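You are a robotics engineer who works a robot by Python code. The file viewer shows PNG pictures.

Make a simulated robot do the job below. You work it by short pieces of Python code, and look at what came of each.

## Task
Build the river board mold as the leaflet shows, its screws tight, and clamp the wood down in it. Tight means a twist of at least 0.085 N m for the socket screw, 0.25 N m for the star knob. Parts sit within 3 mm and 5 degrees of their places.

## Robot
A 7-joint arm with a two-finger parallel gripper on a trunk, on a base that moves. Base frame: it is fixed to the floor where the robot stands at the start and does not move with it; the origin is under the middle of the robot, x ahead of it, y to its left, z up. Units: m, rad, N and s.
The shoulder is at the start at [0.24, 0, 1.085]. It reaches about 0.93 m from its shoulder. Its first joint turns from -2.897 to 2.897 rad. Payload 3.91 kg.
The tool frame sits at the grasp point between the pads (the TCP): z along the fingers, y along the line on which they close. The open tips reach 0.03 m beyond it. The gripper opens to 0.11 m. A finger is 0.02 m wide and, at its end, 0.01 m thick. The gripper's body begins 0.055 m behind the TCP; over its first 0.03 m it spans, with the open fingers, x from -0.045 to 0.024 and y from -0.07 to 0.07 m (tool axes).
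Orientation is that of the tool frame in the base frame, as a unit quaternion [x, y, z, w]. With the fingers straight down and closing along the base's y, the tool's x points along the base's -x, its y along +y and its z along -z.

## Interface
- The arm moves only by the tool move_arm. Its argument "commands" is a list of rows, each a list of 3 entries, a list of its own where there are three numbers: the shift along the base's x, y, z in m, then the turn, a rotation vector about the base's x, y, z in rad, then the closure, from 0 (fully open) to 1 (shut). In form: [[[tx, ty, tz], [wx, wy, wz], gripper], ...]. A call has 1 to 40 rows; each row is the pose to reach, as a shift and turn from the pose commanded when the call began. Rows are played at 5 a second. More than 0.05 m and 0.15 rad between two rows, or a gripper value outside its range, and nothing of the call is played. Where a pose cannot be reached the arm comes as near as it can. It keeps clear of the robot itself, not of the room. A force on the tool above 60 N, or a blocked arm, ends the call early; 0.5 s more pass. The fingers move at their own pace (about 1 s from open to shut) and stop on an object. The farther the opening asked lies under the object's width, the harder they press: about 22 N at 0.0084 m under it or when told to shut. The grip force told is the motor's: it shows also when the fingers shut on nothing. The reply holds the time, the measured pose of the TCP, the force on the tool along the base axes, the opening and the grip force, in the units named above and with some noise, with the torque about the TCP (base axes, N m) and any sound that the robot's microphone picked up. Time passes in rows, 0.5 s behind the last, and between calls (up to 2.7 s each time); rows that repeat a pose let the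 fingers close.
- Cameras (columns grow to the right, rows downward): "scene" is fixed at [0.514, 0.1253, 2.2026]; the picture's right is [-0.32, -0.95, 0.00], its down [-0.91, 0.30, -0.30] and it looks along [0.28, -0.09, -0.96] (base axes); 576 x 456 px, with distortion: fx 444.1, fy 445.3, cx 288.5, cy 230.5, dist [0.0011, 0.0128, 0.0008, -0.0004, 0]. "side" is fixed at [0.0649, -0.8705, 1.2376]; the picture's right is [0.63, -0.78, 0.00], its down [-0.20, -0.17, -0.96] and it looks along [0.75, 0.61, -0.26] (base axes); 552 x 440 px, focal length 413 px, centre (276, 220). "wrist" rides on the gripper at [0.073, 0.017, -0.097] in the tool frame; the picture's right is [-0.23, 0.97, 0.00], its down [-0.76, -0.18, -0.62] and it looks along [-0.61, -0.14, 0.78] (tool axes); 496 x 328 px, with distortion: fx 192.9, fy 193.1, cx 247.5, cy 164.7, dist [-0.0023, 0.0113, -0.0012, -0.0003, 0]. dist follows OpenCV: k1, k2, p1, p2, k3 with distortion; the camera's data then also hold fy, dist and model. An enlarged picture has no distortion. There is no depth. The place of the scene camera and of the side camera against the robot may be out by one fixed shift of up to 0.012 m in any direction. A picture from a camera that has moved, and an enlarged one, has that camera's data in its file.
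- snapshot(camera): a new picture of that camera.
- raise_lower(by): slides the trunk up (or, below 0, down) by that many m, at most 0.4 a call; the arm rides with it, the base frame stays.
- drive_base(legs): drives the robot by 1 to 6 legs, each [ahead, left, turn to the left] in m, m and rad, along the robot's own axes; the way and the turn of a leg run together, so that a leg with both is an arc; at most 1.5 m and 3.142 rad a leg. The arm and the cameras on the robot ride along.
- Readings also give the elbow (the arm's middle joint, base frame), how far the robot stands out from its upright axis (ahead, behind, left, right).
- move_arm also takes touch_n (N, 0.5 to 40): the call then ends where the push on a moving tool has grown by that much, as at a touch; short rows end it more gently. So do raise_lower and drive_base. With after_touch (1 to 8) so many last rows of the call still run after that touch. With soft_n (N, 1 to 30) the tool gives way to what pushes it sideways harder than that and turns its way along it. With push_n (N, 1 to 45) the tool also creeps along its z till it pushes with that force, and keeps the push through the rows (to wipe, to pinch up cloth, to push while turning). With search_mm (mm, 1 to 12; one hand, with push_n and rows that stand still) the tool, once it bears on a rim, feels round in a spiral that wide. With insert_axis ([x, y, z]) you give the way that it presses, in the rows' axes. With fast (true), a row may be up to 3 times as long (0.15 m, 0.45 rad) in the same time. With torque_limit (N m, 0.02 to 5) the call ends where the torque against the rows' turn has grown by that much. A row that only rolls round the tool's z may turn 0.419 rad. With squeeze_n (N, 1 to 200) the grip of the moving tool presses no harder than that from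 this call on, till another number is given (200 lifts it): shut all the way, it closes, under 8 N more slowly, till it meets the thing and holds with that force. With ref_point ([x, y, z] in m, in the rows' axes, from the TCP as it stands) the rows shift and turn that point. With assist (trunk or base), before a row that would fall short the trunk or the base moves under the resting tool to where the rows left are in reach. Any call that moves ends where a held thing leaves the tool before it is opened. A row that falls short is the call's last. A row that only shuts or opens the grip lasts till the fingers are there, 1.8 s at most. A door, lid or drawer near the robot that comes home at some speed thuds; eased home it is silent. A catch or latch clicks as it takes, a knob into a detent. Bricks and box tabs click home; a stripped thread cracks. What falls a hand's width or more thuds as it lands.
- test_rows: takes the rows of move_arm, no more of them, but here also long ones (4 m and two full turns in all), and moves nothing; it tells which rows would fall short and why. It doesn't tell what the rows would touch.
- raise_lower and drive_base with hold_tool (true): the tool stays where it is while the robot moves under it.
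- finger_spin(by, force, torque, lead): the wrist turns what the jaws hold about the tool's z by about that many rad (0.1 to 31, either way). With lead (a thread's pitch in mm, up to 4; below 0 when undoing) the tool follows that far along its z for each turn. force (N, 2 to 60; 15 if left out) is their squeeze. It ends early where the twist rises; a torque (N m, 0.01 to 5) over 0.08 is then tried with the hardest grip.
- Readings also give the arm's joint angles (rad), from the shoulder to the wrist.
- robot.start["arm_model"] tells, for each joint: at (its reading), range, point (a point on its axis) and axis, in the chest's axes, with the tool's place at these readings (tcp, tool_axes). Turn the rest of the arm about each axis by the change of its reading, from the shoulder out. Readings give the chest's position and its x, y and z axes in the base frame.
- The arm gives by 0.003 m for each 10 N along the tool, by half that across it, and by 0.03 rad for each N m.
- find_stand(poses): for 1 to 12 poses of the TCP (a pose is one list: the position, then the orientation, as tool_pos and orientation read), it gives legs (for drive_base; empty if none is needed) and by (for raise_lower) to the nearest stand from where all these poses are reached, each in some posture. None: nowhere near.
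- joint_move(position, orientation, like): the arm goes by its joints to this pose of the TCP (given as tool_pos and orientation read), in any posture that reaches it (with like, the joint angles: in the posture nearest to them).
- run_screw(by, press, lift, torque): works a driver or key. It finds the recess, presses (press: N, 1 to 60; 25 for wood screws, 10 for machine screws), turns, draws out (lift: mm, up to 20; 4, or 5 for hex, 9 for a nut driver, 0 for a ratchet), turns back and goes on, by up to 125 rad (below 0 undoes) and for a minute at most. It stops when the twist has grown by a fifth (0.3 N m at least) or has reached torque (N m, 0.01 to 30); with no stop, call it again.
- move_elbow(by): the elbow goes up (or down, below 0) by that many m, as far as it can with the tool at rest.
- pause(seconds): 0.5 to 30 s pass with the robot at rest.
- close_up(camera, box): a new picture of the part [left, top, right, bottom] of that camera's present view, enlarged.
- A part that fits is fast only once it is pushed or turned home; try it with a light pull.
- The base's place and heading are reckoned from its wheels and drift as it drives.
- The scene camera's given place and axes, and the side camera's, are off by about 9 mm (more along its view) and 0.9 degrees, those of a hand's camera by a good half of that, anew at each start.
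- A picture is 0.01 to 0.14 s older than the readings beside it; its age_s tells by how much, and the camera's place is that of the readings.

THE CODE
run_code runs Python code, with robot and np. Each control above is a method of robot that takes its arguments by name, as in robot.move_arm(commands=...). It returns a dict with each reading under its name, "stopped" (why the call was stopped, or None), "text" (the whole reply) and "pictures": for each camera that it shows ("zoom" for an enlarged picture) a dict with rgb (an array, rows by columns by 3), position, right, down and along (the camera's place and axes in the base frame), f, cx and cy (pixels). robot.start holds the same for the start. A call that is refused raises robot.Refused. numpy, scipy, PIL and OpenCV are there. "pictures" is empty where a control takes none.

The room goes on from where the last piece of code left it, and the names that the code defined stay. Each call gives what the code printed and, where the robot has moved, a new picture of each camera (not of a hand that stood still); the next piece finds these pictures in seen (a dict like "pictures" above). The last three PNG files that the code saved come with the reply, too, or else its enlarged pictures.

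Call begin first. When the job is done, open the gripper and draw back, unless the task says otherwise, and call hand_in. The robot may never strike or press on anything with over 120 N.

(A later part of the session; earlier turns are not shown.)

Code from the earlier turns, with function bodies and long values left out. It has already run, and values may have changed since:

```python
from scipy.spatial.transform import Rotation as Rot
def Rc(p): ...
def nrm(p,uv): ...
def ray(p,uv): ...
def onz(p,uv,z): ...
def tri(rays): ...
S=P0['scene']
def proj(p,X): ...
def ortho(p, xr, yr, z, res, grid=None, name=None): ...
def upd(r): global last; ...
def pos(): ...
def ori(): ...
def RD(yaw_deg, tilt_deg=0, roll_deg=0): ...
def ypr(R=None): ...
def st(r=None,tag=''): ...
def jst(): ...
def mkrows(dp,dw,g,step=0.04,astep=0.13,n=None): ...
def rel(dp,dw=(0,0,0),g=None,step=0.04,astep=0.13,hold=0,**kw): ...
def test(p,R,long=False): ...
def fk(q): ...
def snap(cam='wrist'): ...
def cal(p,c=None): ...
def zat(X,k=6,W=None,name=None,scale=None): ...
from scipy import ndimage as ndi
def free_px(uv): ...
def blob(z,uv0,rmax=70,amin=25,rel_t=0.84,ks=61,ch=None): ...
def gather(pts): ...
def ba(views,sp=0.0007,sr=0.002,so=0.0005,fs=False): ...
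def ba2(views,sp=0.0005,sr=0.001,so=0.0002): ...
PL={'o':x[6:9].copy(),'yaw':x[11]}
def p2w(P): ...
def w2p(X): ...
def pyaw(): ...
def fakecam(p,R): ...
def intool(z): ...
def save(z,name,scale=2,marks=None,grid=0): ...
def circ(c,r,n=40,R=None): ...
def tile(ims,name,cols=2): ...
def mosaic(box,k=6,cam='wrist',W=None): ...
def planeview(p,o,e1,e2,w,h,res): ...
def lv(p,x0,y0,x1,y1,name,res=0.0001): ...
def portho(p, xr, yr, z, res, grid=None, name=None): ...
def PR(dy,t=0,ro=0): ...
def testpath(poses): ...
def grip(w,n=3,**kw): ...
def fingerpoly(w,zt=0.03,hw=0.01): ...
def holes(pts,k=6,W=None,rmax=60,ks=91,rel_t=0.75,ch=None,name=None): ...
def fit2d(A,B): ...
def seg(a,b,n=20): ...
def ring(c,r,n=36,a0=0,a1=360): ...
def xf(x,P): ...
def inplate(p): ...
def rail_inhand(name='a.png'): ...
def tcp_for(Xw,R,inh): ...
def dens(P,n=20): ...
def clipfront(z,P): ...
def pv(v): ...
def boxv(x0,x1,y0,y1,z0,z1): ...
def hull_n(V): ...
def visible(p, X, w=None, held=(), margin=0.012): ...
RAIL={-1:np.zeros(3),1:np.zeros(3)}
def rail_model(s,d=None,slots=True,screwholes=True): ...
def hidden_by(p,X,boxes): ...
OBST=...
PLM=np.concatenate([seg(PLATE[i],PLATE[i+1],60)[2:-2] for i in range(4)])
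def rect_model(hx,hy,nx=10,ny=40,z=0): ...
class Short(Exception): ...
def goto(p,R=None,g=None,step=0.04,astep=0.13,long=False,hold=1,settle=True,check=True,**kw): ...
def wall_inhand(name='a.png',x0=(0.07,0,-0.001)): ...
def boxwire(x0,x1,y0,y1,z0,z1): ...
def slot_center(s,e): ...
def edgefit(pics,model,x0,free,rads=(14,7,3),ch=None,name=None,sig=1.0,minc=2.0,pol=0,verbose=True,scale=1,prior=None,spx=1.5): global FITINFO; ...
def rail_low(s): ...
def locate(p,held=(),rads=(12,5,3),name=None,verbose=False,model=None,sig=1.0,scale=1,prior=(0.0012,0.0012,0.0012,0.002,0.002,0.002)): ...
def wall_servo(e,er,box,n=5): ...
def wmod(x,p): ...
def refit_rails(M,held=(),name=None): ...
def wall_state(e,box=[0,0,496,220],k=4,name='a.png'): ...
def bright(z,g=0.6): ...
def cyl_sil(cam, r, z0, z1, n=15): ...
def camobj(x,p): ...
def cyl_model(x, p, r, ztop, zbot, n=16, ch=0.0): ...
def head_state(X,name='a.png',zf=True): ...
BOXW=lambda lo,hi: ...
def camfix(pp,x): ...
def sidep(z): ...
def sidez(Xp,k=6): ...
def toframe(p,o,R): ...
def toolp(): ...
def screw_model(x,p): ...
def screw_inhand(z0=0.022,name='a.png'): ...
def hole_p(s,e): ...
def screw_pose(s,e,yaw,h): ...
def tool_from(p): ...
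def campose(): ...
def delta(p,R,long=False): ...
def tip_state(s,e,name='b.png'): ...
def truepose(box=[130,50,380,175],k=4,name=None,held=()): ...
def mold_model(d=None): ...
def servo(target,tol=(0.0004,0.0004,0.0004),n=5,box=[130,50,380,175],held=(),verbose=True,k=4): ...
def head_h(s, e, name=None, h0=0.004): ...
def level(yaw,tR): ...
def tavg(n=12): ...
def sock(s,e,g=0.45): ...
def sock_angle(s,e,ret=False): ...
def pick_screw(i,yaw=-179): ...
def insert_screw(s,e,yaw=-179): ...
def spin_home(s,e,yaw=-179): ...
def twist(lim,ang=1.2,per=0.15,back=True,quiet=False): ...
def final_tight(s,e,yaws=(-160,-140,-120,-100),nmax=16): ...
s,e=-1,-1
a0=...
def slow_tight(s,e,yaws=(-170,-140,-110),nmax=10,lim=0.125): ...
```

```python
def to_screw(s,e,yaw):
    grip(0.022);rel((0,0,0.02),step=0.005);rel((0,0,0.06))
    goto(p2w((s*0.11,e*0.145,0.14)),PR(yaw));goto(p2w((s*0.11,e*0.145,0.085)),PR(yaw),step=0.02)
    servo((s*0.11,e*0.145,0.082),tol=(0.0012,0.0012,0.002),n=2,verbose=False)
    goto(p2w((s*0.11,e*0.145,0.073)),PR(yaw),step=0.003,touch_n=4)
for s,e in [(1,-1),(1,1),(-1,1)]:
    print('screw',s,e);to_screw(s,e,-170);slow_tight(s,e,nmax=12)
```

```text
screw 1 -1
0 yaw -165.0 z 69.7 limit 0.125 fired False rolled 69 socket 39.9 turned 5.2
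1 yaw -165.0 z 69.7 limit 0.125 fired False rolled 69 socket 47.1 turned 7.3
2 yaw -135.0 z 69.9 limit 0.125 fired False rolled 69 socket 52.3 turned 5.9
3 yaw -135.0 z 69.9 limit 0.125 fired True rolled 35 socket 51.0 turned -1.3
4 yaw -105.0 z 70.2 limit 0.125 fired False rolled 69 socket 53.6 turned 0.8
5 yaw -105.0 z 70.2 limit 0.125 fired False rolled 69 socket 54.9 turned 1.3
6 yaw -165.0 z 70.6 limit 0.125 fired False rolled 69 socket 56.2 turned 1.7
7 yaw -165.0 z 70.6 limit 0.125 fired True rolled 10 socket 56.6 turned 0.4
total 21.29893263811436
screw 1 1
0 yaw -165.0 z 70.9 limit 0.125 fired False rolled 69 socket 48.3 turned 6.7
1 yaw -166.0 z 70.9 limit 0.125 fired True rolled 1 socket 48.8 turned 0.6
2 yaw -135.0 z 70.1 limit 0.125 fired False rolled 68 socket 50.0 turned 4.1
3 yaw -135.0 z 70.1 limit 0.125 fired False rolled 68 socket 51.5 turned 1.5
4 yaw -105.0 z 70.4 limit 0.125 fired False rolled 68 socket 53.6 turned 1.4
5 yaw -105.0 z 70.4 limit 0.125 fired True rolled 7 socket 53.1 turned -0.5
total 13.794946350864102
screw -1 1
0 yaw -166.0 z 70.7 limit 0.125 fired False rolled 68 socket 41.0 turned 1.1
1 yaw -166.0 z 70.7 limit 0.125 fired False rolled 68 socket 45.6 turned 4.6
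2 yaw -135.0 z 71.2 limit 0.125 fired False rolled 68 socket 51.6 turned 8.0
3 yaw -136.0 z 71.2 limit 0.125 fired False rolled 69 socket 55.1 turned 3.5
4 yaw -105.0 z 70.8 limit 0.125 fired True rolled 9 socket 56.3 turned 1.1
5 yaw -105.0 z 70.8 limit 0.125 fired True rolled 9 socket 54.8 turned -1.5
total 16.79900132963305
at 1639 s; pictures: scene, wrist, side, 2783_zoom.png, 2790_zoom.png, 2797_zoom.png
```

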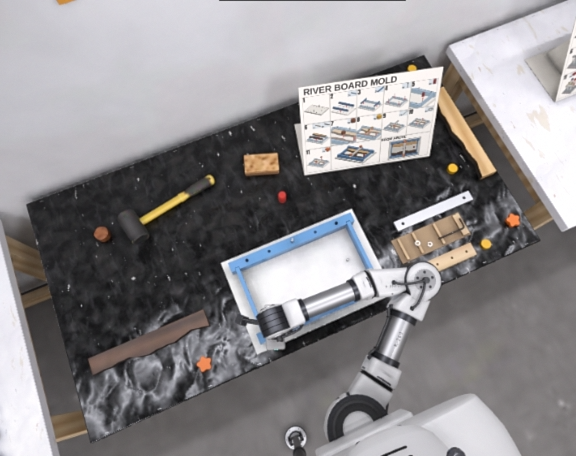

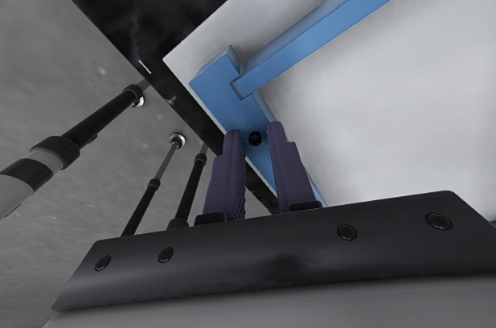

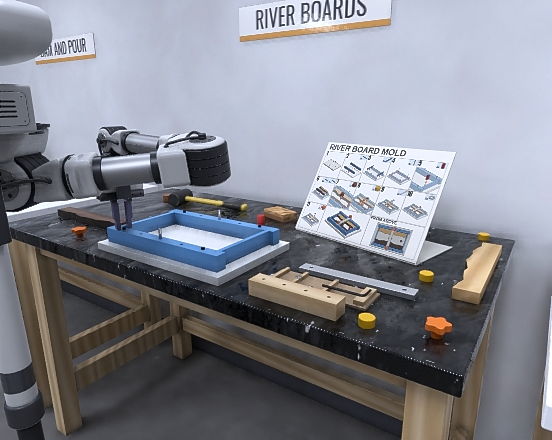

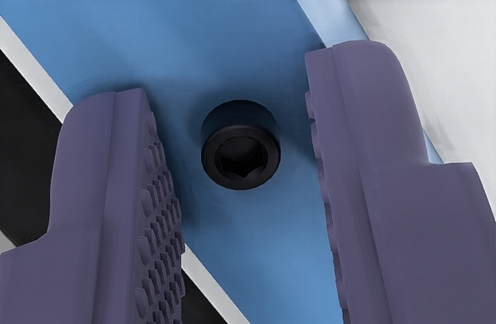

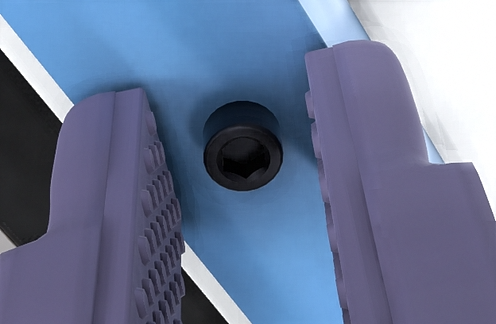

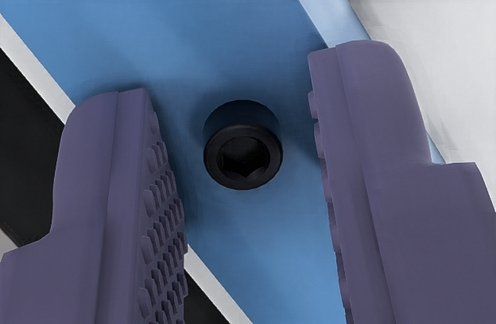

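```python
grip(0.022);rel((0,0,0.02),step=0.005);rel((0,0,0.08))
goto(p2w((0.03,-0.10,0.16)),PR(-90),g=1-0.06/0.11)
M=mosaic([60,0,440,220],k=4);x=refit_rails(M);RAIL[-1]=x[6:9].copy();RAIL[1]=x[9:12].copy()
tp,tR,qA=locate(M);zA=zat(p2w((0,-0.135,0.01)),6);zA.update({k:qA[k] for k in ('position','right','down','along')})
zs=sidez((0,-0.135,0.01))
tile([save(zA,None,1.5,[circ((0,-0.135,0),0.004),circ((0,-0.135,0.018),0.002)]),save(zs,None,1.3,[circ((0,-0.135,0),0.004),circ((0,-0.135,0.018),0.002)])],'b.png')
goto(p2w((0.27,-0.02,0.12)),PR(-90));st();jst()
RA=inplate(zat(p2w((0.27,-0.04,0.0)),3));RS=sidez((0.27,-0.04,0.0))
tile([save(RA,None,1.5),save(RS,None,1.3)],'a.png')
```

```text
fit n 173 inl 172 med 0.25 t mm [-0.5  -0.2   0.37] rot deg [ 0.   -0.07 -0.01] extra [-0.42 -0.52 -0.63  0.4  -0.44  1.02] sd [0.19 0.25 0.35 1.38 1.6  1.1  0.34 0.28 1.72 0.21 0.25 1.81]
 t 1647.5 pos [1.0156, -0.0071, 0.9996] ypr [-85.06  -0.16   0.01] F [0.29, -0.38, -0.1] T [0.02, -0.02, 0.02] open 0.0599 gf 0.1 | stop: None 
q [0.641, 1.742, -1.552, 1.005, -1.433, 1.677, -1.204] elbow [0.6798, -0.134, 1.1655] base [0.1231, 0.0062, 0.079] trunk [-0.615, 0.067]
at 1648 s; pictures: scene, wrist, side, b.png, a.png
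```

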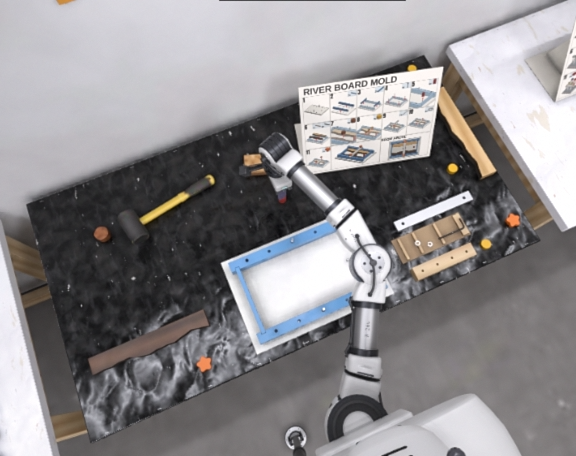

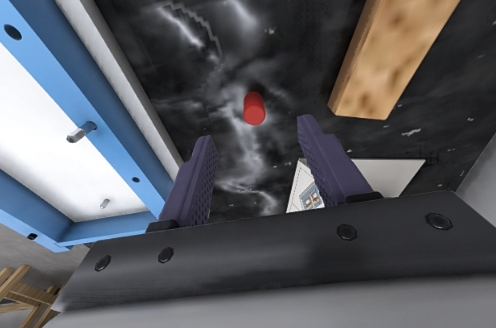

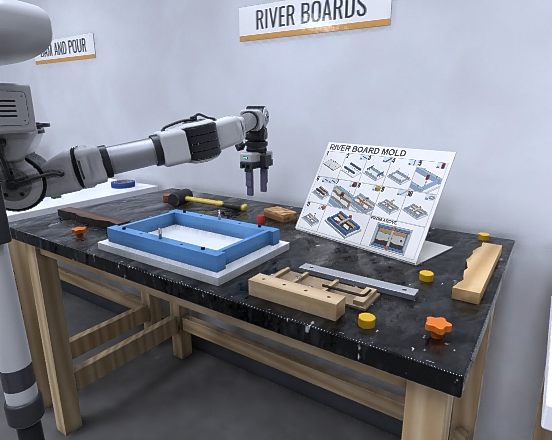

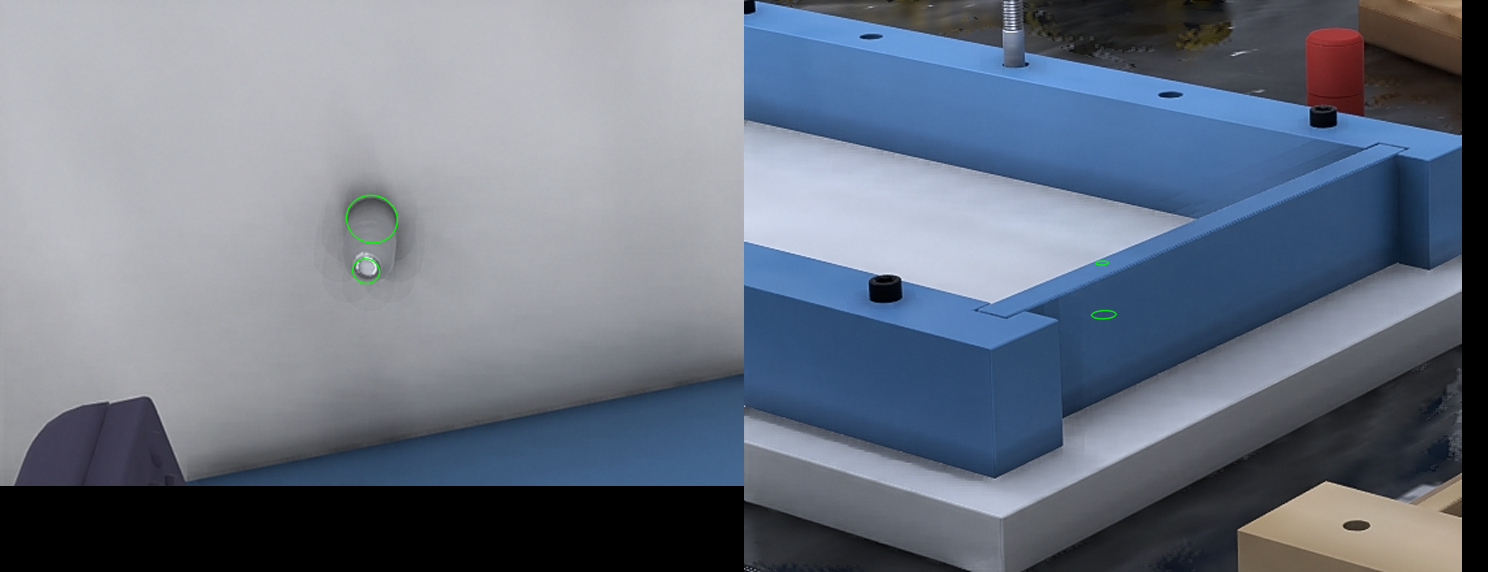

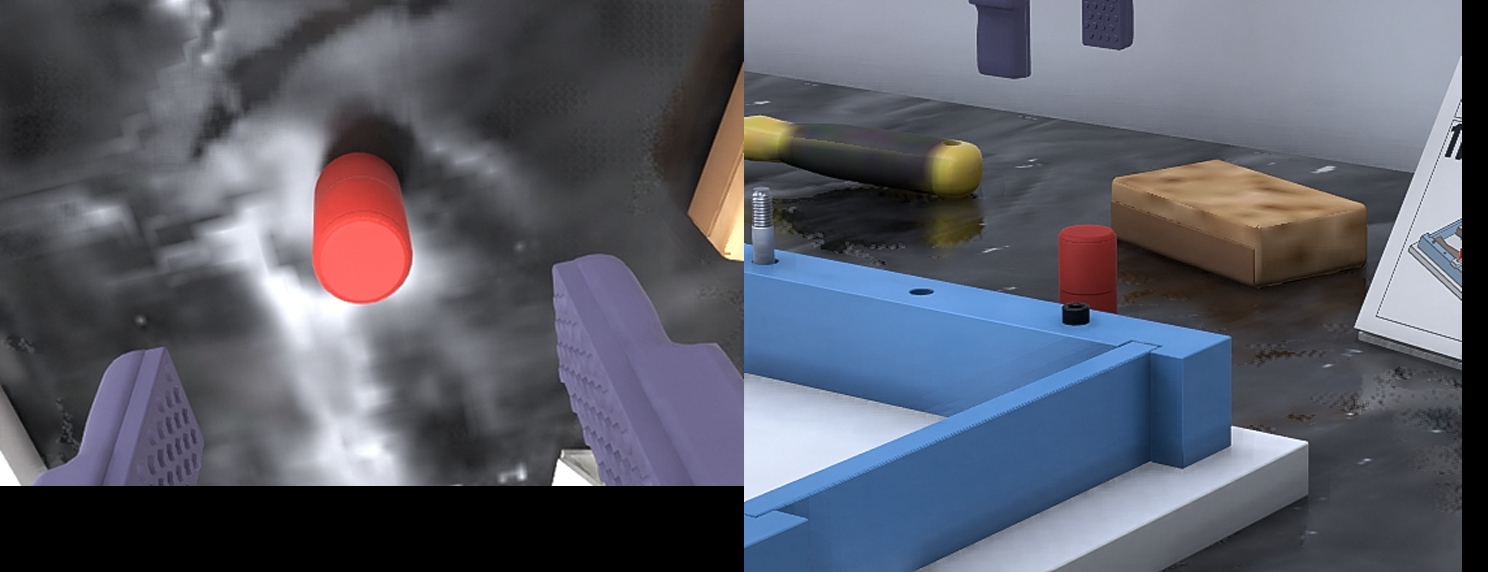

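```python
ZTAB=-0.0202
red=lambda g:g[...,0]-g[...,1]
X0,e_=tri([ray(RA,(362/1.5,258/1.5)),ray(RS,((1087-744)/1.3,231/1.3))]);print(X0,e_)
def cylm(x,p):
    m=cyl_model(x,p,x[6],x[7],0,24,0.001)
    return m[:16+24] if p is RS else m
xp=edgefit([RA,RS],cylm,[X0[0],X0[1],ZTAB,0,0,0,0.011,X0[2]-ZTAB],[0,1,6,7],ch=red,name='a.png',rads=(8,4,3),scale=1.5)
```

```text
[ 0.2678 -0.0337  0.0218] [0.0002527594824849591, 0.00025275948248478625]
fit n 102 inl 99 med 0.25 t mm [267.55 -33.72 -20.2 ] rot deg [0. 0. 0.] extra [11.85 42.37] sd [0.1  0.12 0.08 0.22]
at 1648 s; pictures: a.png
```

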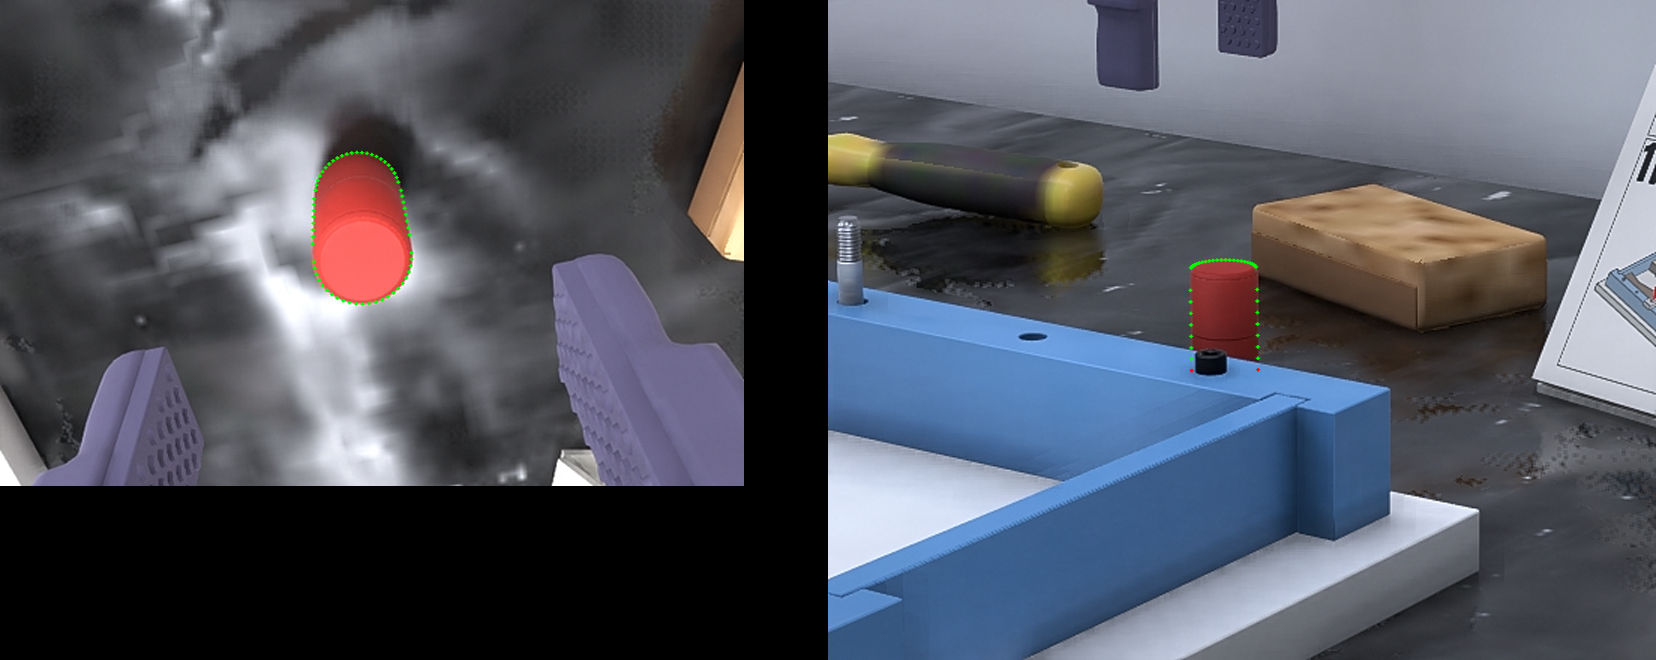

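```python
grip(0.045)
goto(p2w((xp[0],xp[1],0.065)),PR(-90));r=goto(p2w((xp[0],xp[1],0.029)),PR(-90),touch_n=4);assert not r['stopped']
grip(0.0,4);st()
rel((0,0,0.03),step=0.01);rel((0,0,0.07));
goto(p2w((0.0,-0.135,0.13)),PR(-90));st()
def cyl_inhand(r,h,z0,ch,name='a.png',k=3.5,rads=(14,6,3)):
    z=intool(zat(pos()+ori().apply((0,0,z0+h/2)),k))
    def mod(x,p):
        cam=camobj(x,p);s,a,b=cyl_sil(cam,x[6],0.002,h-0.002,8)
        return np.r_[ring((0,0,0.0005),x[6]-0.0003,14,a+180-42,a+180+42),ring((0,0,h-0.0005),x[6]-0.0003,20,a-55,a+42)]
    return edgefit(z,mod,[0,0,z0,0,0,0,r],[0,1,2,3,4],ch=ch,name=name,rads=rads,scale=2,prior=[0.002,0.0005,0.0007,0.01,0.01,1,1])
xc=cyl_inhand(0.0119,0.042,0.007,red)
```

```text
t 1654.4 pos [1.0143, -0.0213, 0.9088] ypr [-84.89  -0.07   0.25] F [0.01, 0.0, -0.01] T [-0.01, 0.03, -0.04] open 0.0227 gf 22.2 | stop: None 
 t 1658.9 pos [0.759, -0.1474, 1.0114] ypr [-84.89   0.4   -0.1 ] F [0.08, 0.32, -0.09] T [0.01, 0.0, -0.02] open 0.0227 gf 22.3 | stop: None 
fit n 34 inl 34 med 0.28 t mm [-0.7  -0.12  6.62] rot deg [0.06 0.2  0.  ] extra [11.9] sd [0.47 0.24 0.49 6.95 7.62]
at 1659 s; pictures: scene, wrist, side, a.png
```

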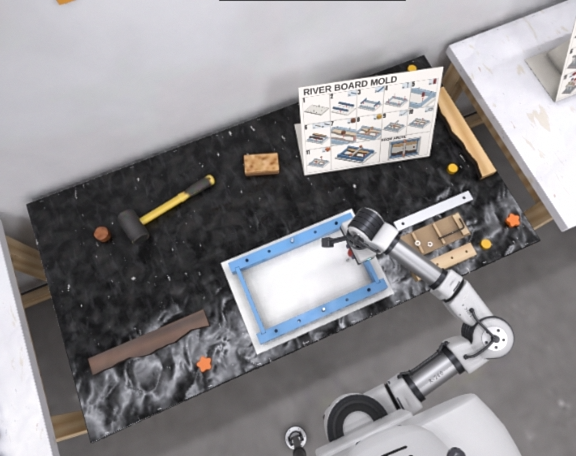

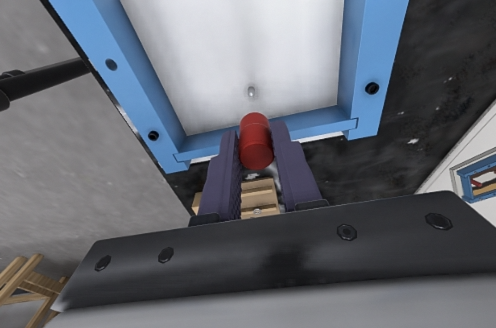

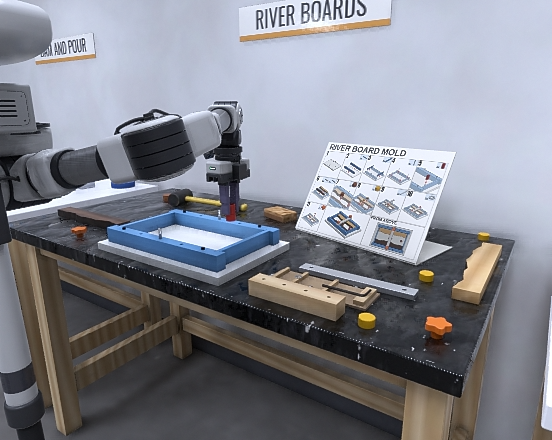

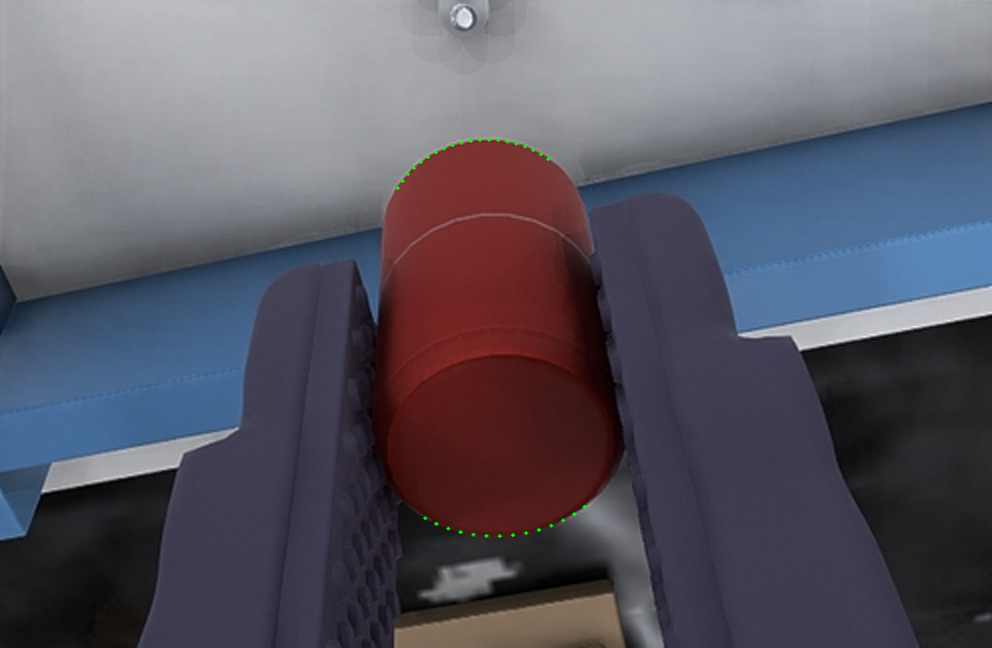

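```python
b=xf(xc,[0,0,0.042]);Rp=RD(-90)
tg=np.array([0,-0.135,0.021])-Rp.apply(b);print(tg)
goto(p2w(tg),PR(-90),step=0.015)
tp,tR,q=servo(tg,tol=(0.0006,0.0006,0.0015),box=[40,0,460,190],held=[boxv(-0.013,0.013,-0.013,0.013,0.006,0.05)],n=3)
r=rel((0,0,-0.026),step=0.0015,touch_n=6);st();upd(robot.pause(seconds=0.5));st()
tp,tR,q=truepose([40,0,460,190],held=[boxv(-0.013,0.013,-0.013,0.013,0.006,0.05)]);print('plug bottom',(tp+tR.apply(b))*1e3)
zat(p2w((0,-0.135,0.015)),3.5,name='a.png',scale=2);
```

```text
[ 0.0002 -0.1344  0.0696]
  servo err [-0.38 -0.34 -0.08] 56 / 71 [-90.03  -0.04   0.07]
 t 1664.9 pos [0.7577, -0.1443, 0.929] ypr [-85.06  -0.08  -0.08] F [-0.2, -1.1, 0.4] T [0.02, -0.01, -0.02] open 0.0227 gf 22.3 | stop: stopped in row 18: the force on the tool changed by as much as was asked; the commanded pose now lies on the row's line, as far along as the tool got 
 t 1665.4 pos [0.7577, -0.1442, 0.929] ypr [-85.06   0.08  -0.08] F [-1.06, -2.4, -0.23] T [0.0, -0.02, -0.01] open 0.0227 gf 22.3 | stop: None 
plug bottom [   0.0256 -135.2677   -0.675 ]
at 1665 s; pictures: scene, wrist, side, a.png
```

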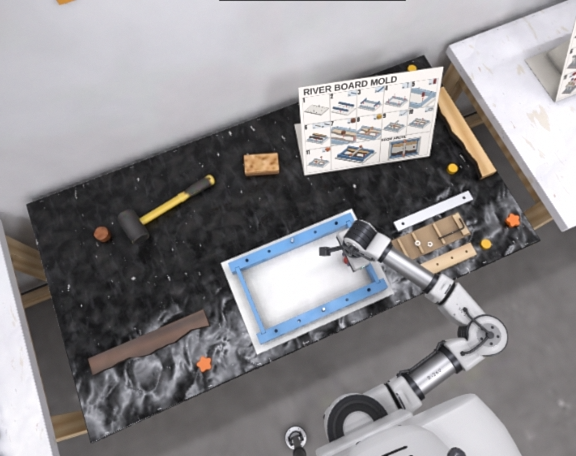

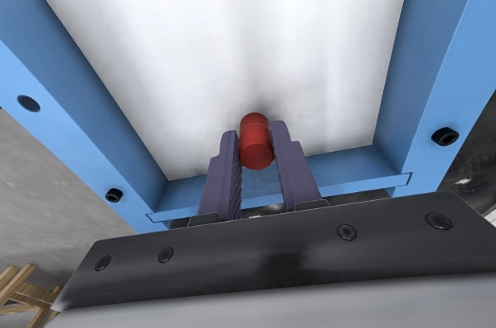

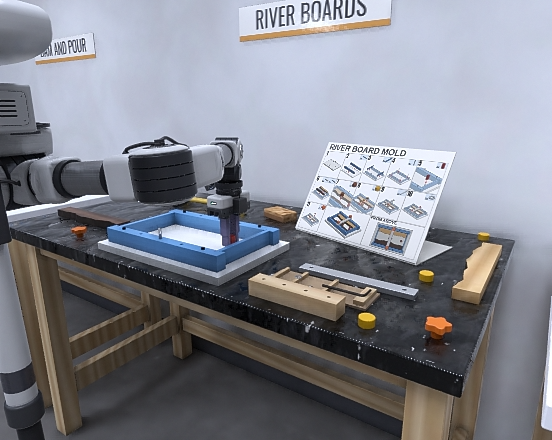

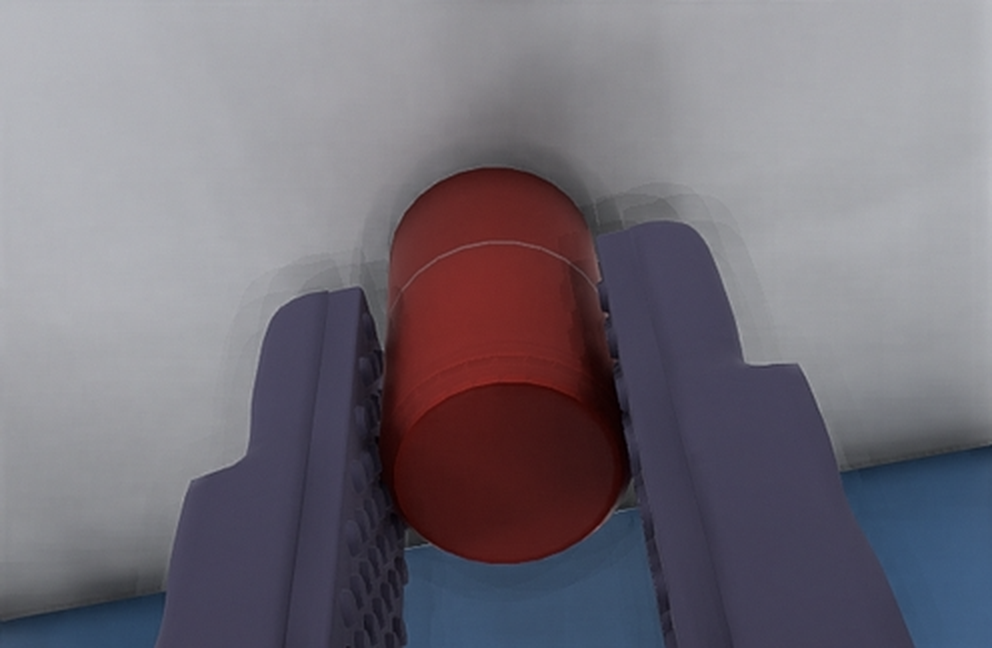

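```python
grip(0.045);rel((0,0,0.04),step=0.01);rel((0,0,0.08))
OBST.append(((-0.013,-0.148,0),(0.013,-0.122,0.043)))
goto(p2w((0.0,0.2,0.2)),PR(-90),g=0.0)
goto(p2w((0.0,0.485,0.25)),PR(0,-8));st();jst()
MD=mosaic([60,0,440,160],k=5)
portho(MD,(-0.14,0.06),(0.28,0.70),0.005,0.0003,0.05,'a.png');
```

```text
t 1675.3 pos [0.7042, 0.4698, 1.1297] ypr [ 4.69 -7.81 -0.25] F [-0.06, 0.1, 0.01] T [0.04, -0.02, 0.0] open 0.1098 gf 0.0 | stop: None 
q [-0.145, 1.869, -1.332, 1.239, -1.211, 1.901, -1.644] elbow [0.6841, 0.1354, 1.2138] base [0.1231, 0.0062, 0.079] trunk [-0.616, 0.066]
at 1675 s; pictures: scene, wrist, side, a.png
```

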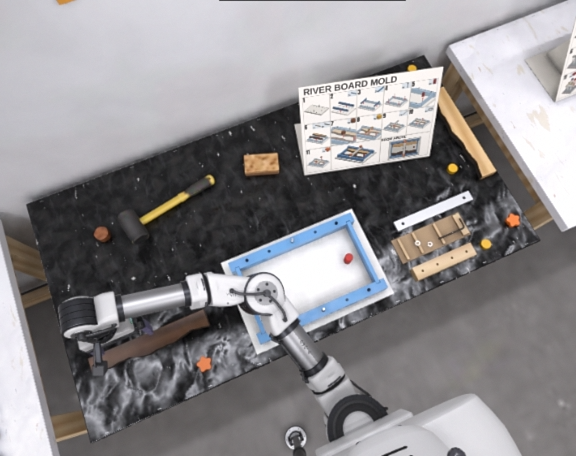

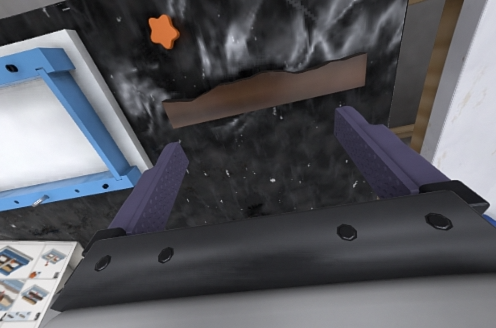

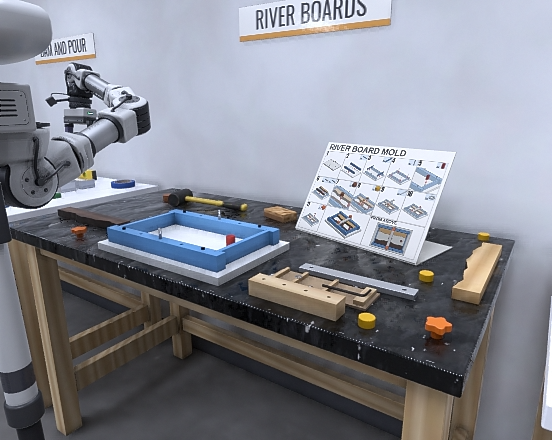

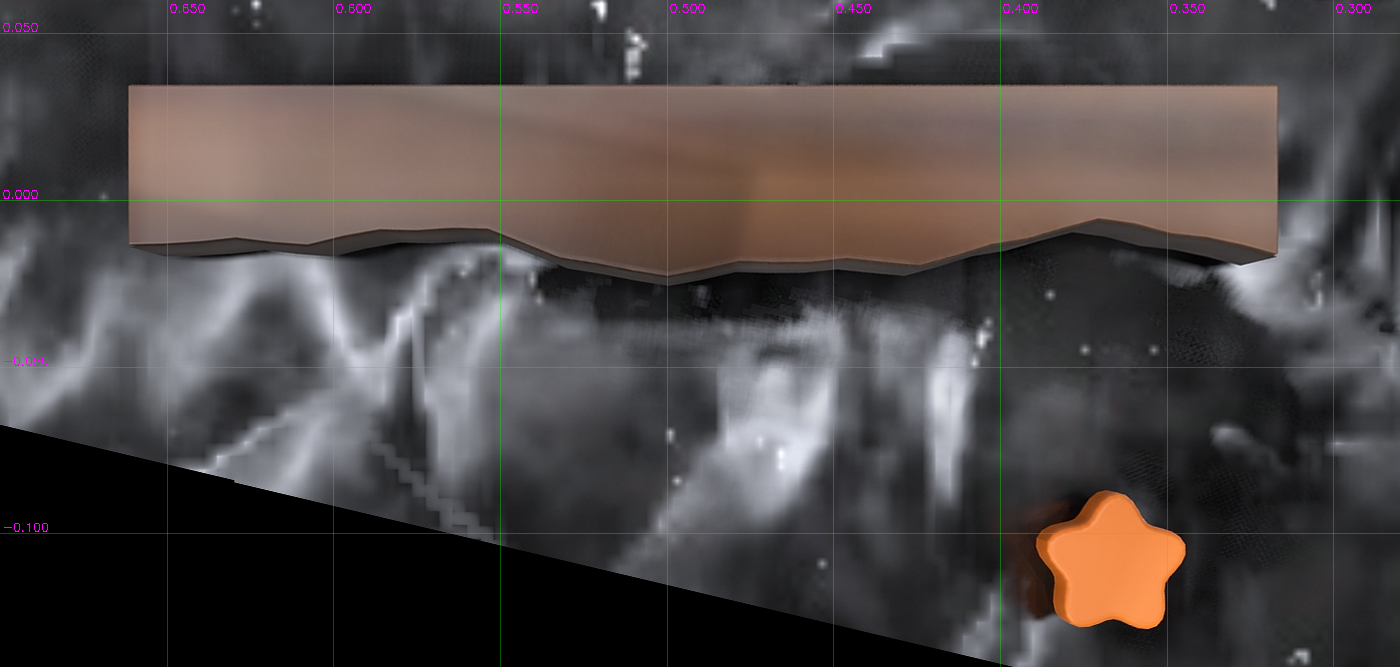

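```python
pp=inplate(MD)
zs=sidez((0.01,0.33,0.0));save(bright(zs),'b.png',2,[[(0.0343,0.40,0.005),(0.0343,0.3167,0.005),(-0.0157,0.3167,0.005),(-0.0157,0.3167,ZTAB),(0.0343,0.3167,ZTAB)]])
V=np.array([(129,243),(235,238),(307,244),(381,229),(488,228),(560,257),(668,275),(739,261),(810,261),(846,258),(920,264),(992,243),(1027,238),(1099,218),(1135,223),(1170,232),(1206,236),(1277,252)],float)
def slab_profile(pp,xs_edge,y0,y1,z,Vw,sgn):
    # straight edge at X=xs_edge, live edge guess Vw (Y,X); returns y (along), width
    ys=np.arange(y0+0.003,y1-0.002,0.002);o=np.argsort(Vw[:,0]);g=ndi.gaussian_filter(pp['rgb'].astype(float)[...,0],1.0);out=[]
    for y in ys:
        x0=np.interp(y,Vw[o,0],Vw[o,1]);xx=x0+np.linspace(-0.0015,0.0015,61)
        uv=proj(pp,np.c_[xx,np.full(61,y),np.full(61,z)]);pr=ndi.map_coordinates(g,[uv[:,1],uv[:,0]],order=1)
        d=-sgn*(pr[6:]-pr[:-6]);out.append((y,abs(xx[3:-3][d.argmax()]-xs_edge)))
    return np.array(out)
xd=edgefit(pp,lambda x,p:np.r_[seg((0,-0.16,0),(0,0.16,0),60),seg((-0.04,x[6],0),(-0.004,x[6],0),12),seg((-0.04,-x[6],0),(-0.004,-x[6],0),12)],[0.0343,0.489,0.005,0,0,0,0.1723],[0,1,5,6],rads=(5,3))
pr=slab_profile(pp,xd[0],xd[1]-xd[6],xd[1]+xd[6],0.005,np.c_[0.70-V[:,0]*0.0003,0.06-V[:,1]*0.0003],-1)
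DARK=np.c_[pr[:,0]-xd[1],pr[:,1]];print((DARK[::8]*1e3).round(1).tolist());print('com',(DARK[:,0]*DARK[:,1]).sum()/DARK[:,1].sum())
gd=p2w((0.006,0.495,0.014))
print(testpath([(gd+[0,0,0.1],-85),(gd,-85),(gd+[0,0,0.15],-85),(p2w((0.05,0.2,0.17)),-85),(p2w((0.05,0.2,0.17)),-265),(p2w((-0.047,-0.006,0.15)),-265),(p2w((-0.047,-0.006,0.03)),-265)]))
```

```text
fit n 84 inl 84 med 0.21 t mm [ 34.52 489.25   5.  ] rot deg [ 0.  0. -0.] extra [172.31] sd [0.07 0.12 0.78 0.12]
[[-169.3, 49.9], [-153.3, 45.9], [-137.3, 43.7], [-121.3, 40.1], [-105.3, 43.5], [-89.3, 47.1], [-73.3, 51.7], [-57.3, 53.4], [-41.3, 52.0], [-25.3, 52.8], [-9.3, 52.9], [6.7, 56.3], [22.7, 55.1], [38.7, 52.4], [54.7, 46.9], [70.7, 42.9], [86.7, 43.4], [102.7, 44.2], [118.7, 47.7], [134.7, 46.3], [150.7, 46.8], [166.7, 47.6]]
com -0.00041514113706878634
every row is in reach
at 1675 s; pictures: scene, wrist, side, b.png
```

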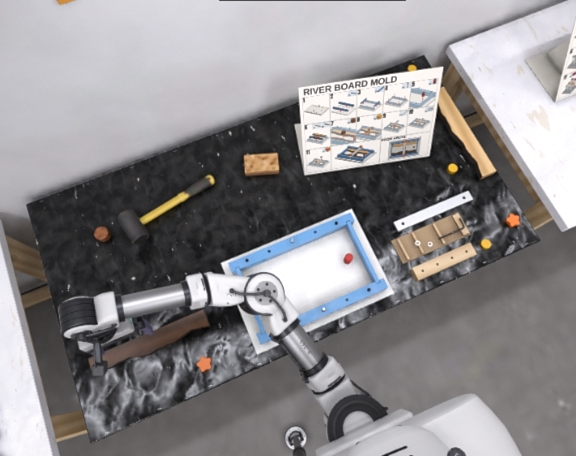

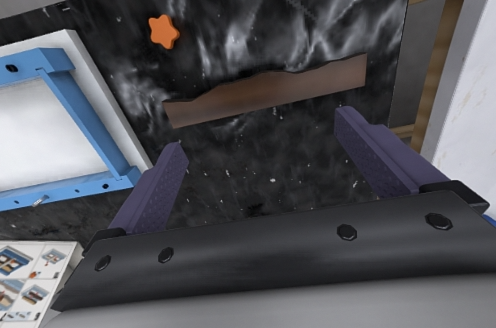

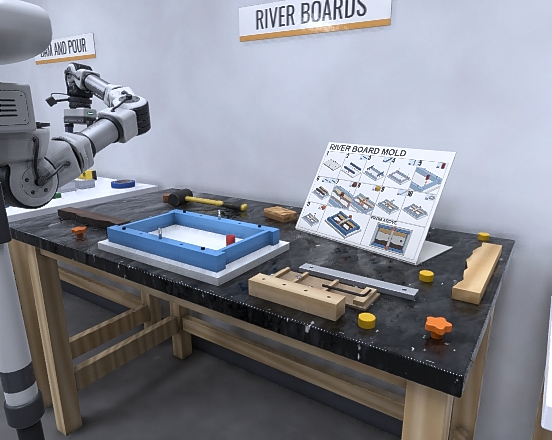

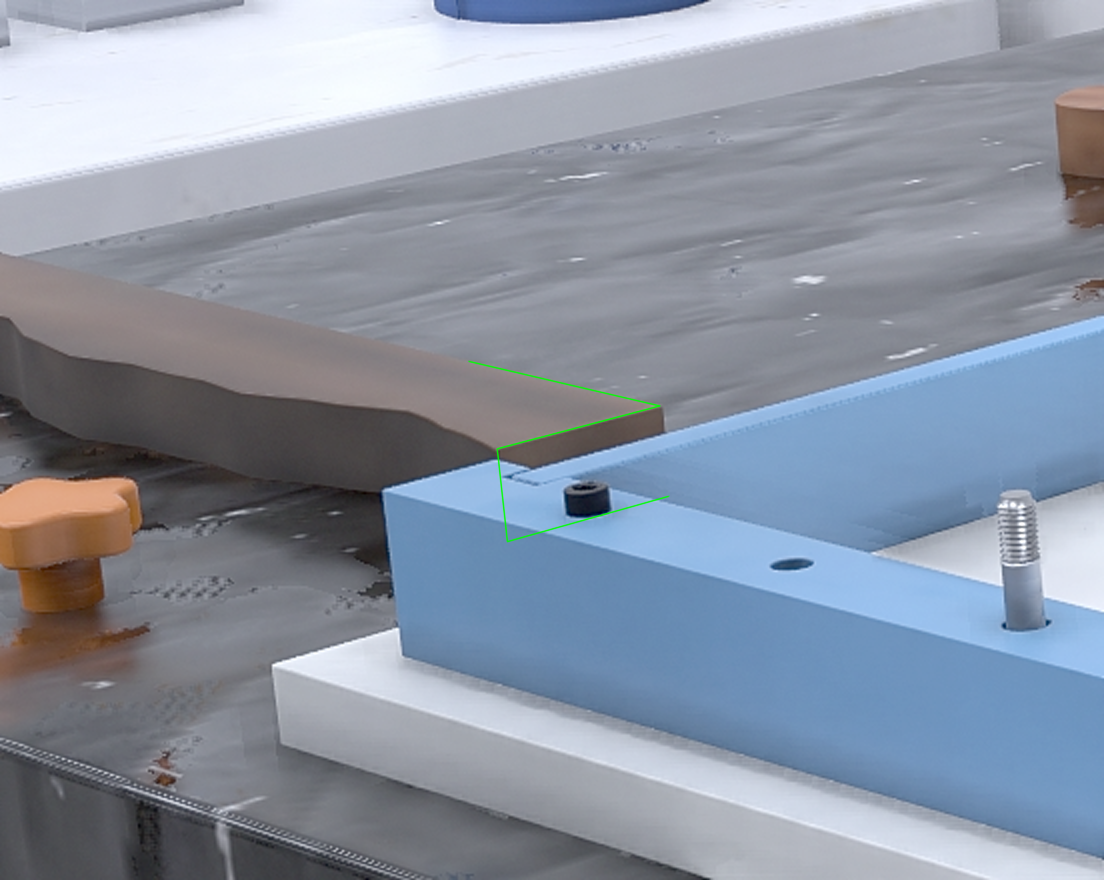

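```python
goto(p2w((0.006,0.495,0.10)),PR(-90),g=1-0.076/0.11);goto(p2w((0.006,0.495,0.05)),PR(-90))
r=goto(p2w((0.006,0.495,0.015)),PR(-90),touch_n=4);assert not r['stopped']
grip(0.0,4);st()
rel((0,0,0.03),step=0.008);upd(robot.pause(seconds=1));st()
rel((0,0,0.12),step=0.03)
goto(p2w((0.05,0.2,0.17)),PR(-90),step=0.03)
rel((0,0,0),(0,0,-np.pi),astep=0.1);upd(robot.pause(seconds=0.5));st();jst()
def slab_model(PRO,y0,y1,sgn):
    # slab frame: origin in the middle of the straight top edge, y along, the live edge at x=sgn*width, z up
    ys=np.arange(y0,y1,0.002);w=np.interp(ys,PRO[:,0],PRO[:,1]);dw=(np.interp(ys+0.002,PRO[:,0],PRO[:,1])-np.interp(ys-0.002,PRO[:,0],PRO[:,1]))/0.004
    return np.r_[seg((0,y0,0),(0,y1,0),50),np.c_[sgn*w,ys,0*ys,sgn*dw,1+0*ys,0*ys]]
def slab_inhand(PRO,sgn,T0,y0,y1,name='a.png'):
    # T0=(R,t): first guess of the slab's frame in the tool frame
    z=intool(mosaic([120,0,380,215],k=4));zf=toframe(z,T0[1],T0[0])
    m=slab_model(PRO,y0,y1,sgn);m=m[visible(z,T0[0].apply(m[:,:3])+T0[1],margin=0.02)]
    x=edgefit(zf,m,np.zeros(6),range(6),rads=(20,8,3),name=name,prior=[0.002,0.003,0.001,0.01,0.005,0.02])
    R=T0[0]*Rot.from_euler('xyz',x[3:6]);t=T0[0].apply(x[:3])+T0[1];return R,t
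Rg=RD(-90);T0=(Rg.inv(),Rg.inv().apply(np.array([0.0345,0.48925,0.005])-(0.006,0.495,0.015)))
TS=slab_inhand(DARK,-1,T0,-0.04,0.10);print(TS[1]*1e3,T0[1]*1e3)
```

```text
t 1684.3 pos [0.7089, 0.4847, 0.896] ypr [-84.81   0.15  -0.17] F [0.22, 0.01, 0.27] T [0.01, 0.01, 0.03] open 0.0573 gf 22.3 | stop: None 
 t 1686.5 pos [0.7084, 0.4859, 0.9244] ypr [-84.81   0.15  -0.17] F [-0.15, 0.04, -2.72] T [0.02, 0.0, 0.02] open 0.0573 gf 22.1 | stop: None 
 t 1698.2 pos [0.7791, 0.1936, 1.0501] ypr [94.94 -0.49 -0.14] F [-0.09, 0.48, -2.26] T [-0.04, 0.0, -0.02] open 0.0573 gf 22.4 | stop: None 
q [0.71, 1.958, -1.438, 1.897, -1.166, 1.571, 2.777] elbow [0.6493, -0.1425, 1.241] base [0.1231, 0.0062, 0.079] trunk [-0.616, 0.066]
fit n 65 inl 64 med 0.32 t mm [-0.15 -1.76  0.65] rot deg [ 0.79 -0.   -0.03] extra [] sd [0.06 0.23 0.23 3.18 4.92 0.93]
[-7.5138 28.3498  9.3536] [-5.75 28.5  10.  ]
at 1698 s; pictures: scene, wrist, side, a.png
```

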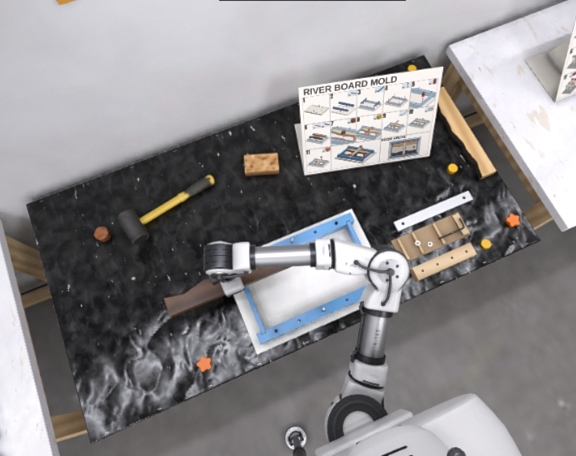

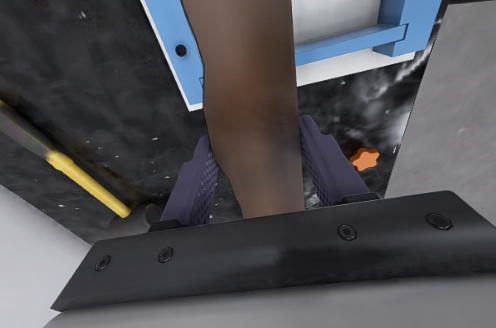

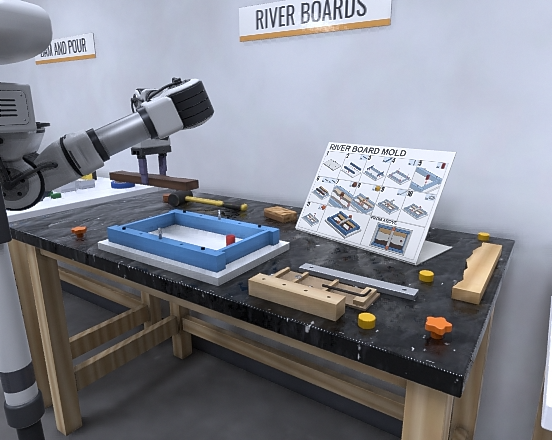

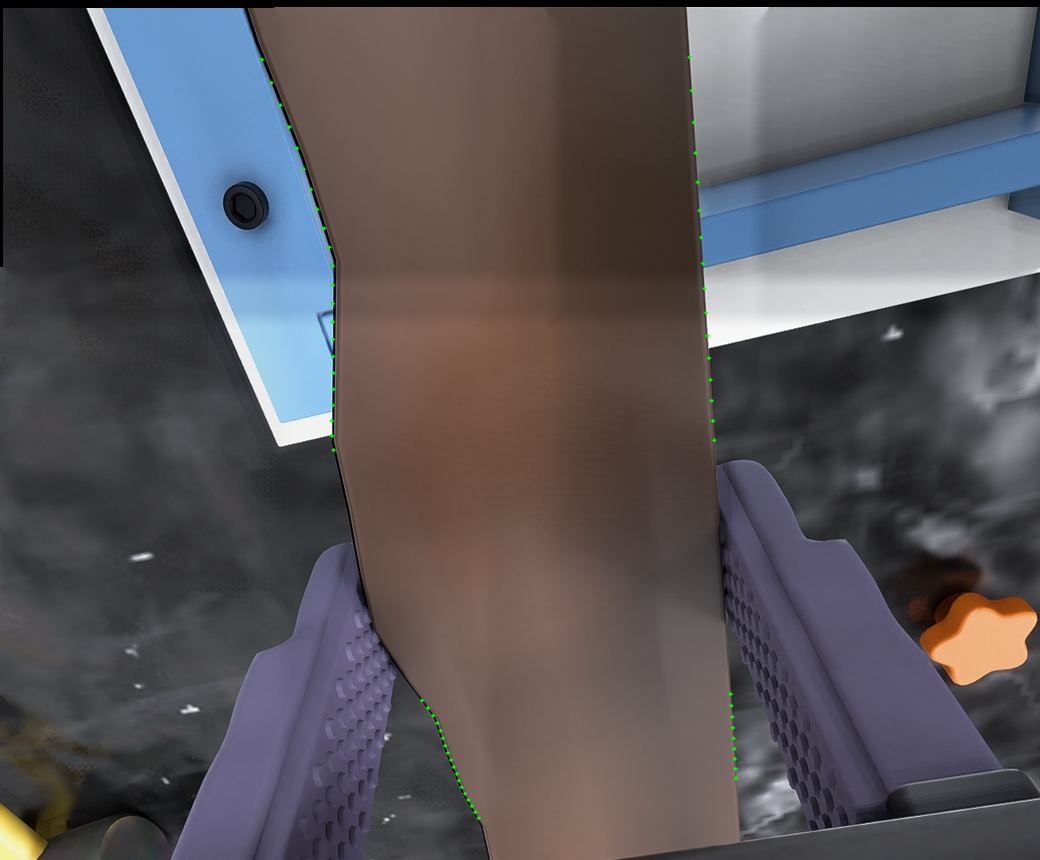

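```python
def slab_target(TS,xs_edge,yawslab,zb,yc):
    Rs=Rot.from_euler('z',yawslab,degrees=True);Rt=Rs*TS[0].inv();return np.array([xs_edge,yc,zb+0.025])-Rt.apply(TS[1]),Rt
def PW(Rt): return Rot.from_euler('z',PL['yaw'])*Rt
TSl=(T0[0]*Rot.from_euler('z',-0.03,degrees=True),TS[1])
tg,Rt=slab_target(TSl,-0.074,180,0.09,-0.0005);print(tg,ypr(Rt))
goto(p2w(tg),PW(Rt),step=0.03)
tg,Rt=slab_target(TSl,-0.074,180,0.05,-0.0005);goto(p2w(tg),PW(Rt),step=0.01);st();jst()
SCM=mosaic([210,195,405,365],k=5,cam='scene')
pp=inplate(S);x=edgefit(pp,PLM[::2],np.zeros(6),range(6),rads=(7,4,2),prior=[0.01,0.01,0.003,0.015,0.015,0.015],pol=0,minc=15)
def applyfix(pp,x):
    Rx=Rot.from_euler('xyz',x[3:6]);cR=Rx.inv().as_matrix()@Rc(pp)
    return dict(position=Rx.inv().apply(pp['position']-x[:3]),right=cR[:,0],down=cR[:,1],along=cR[:,2])
SCENE=applyfix(pp,x)
def scenep(z):
    q=dict(z);q.update(SCENE);return q
m0=mold_model();q=scenep(SCM);ok=~hidden_by(q,m0[:,:3],OBST)
x=edgefit(q,m0[ok],np.zeros(6),range(6),rads=(6,3,2),prior=[0.005,0.005,0.008,0.01,0.01,0.01],name='a.png',minc=4)
SCENE=applyfix(q,x);print(SCENE,inplate(S)['position'])
```

```text
[-0.0456 -0.008   0.1244] [90.03 -0.    0.  ]
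 t 1702.8 pos [0.7013, -0.0213, 0.9657] ypr [94.94  0.4  -0.1 ] F [0.14, 0.55, -2.43] T [-0.04, 0.0, 0.01] open 0.0573 gf 21.9 | stop: None 
q [1.408, 1.761, -1.443, 2.327, -1.342, 1.527, 2.491] elbow [0.4776, -0.3067, 1.1783] base [0.1231, 0.0062, 0.079] trunk [-0.616, 0.066]
fit n 98 inl 98 med 0.27 t mm [-2.25  3.31  3.75] rot deg [-0.46 -0.3  -0.16] extra [] sd [ 1.    0.82  2.4  13.04 13.46  5.1 ]
fit n 560 inl 517 med 0.27 t mm [-2.33 -0.57  4.04] rot deg [0.81 0.7  0.1 ] extra [] sd [0.13 0.08 0.52 1.78 2.13 0.5 ]
{'position': array([-0.2244,  0.1604,  1.3113]), 'right': array([-0.3972, -0.9178,  0.0029]), 'down': array([-0.8747,  0.3775, -0.3036]), 'along': array([ 0.2775, -0.1232, -0.9527])} [-0.2197  0.1553  1.3216]
at 1703 s; pictures: scene, wrist, side, a.png
```

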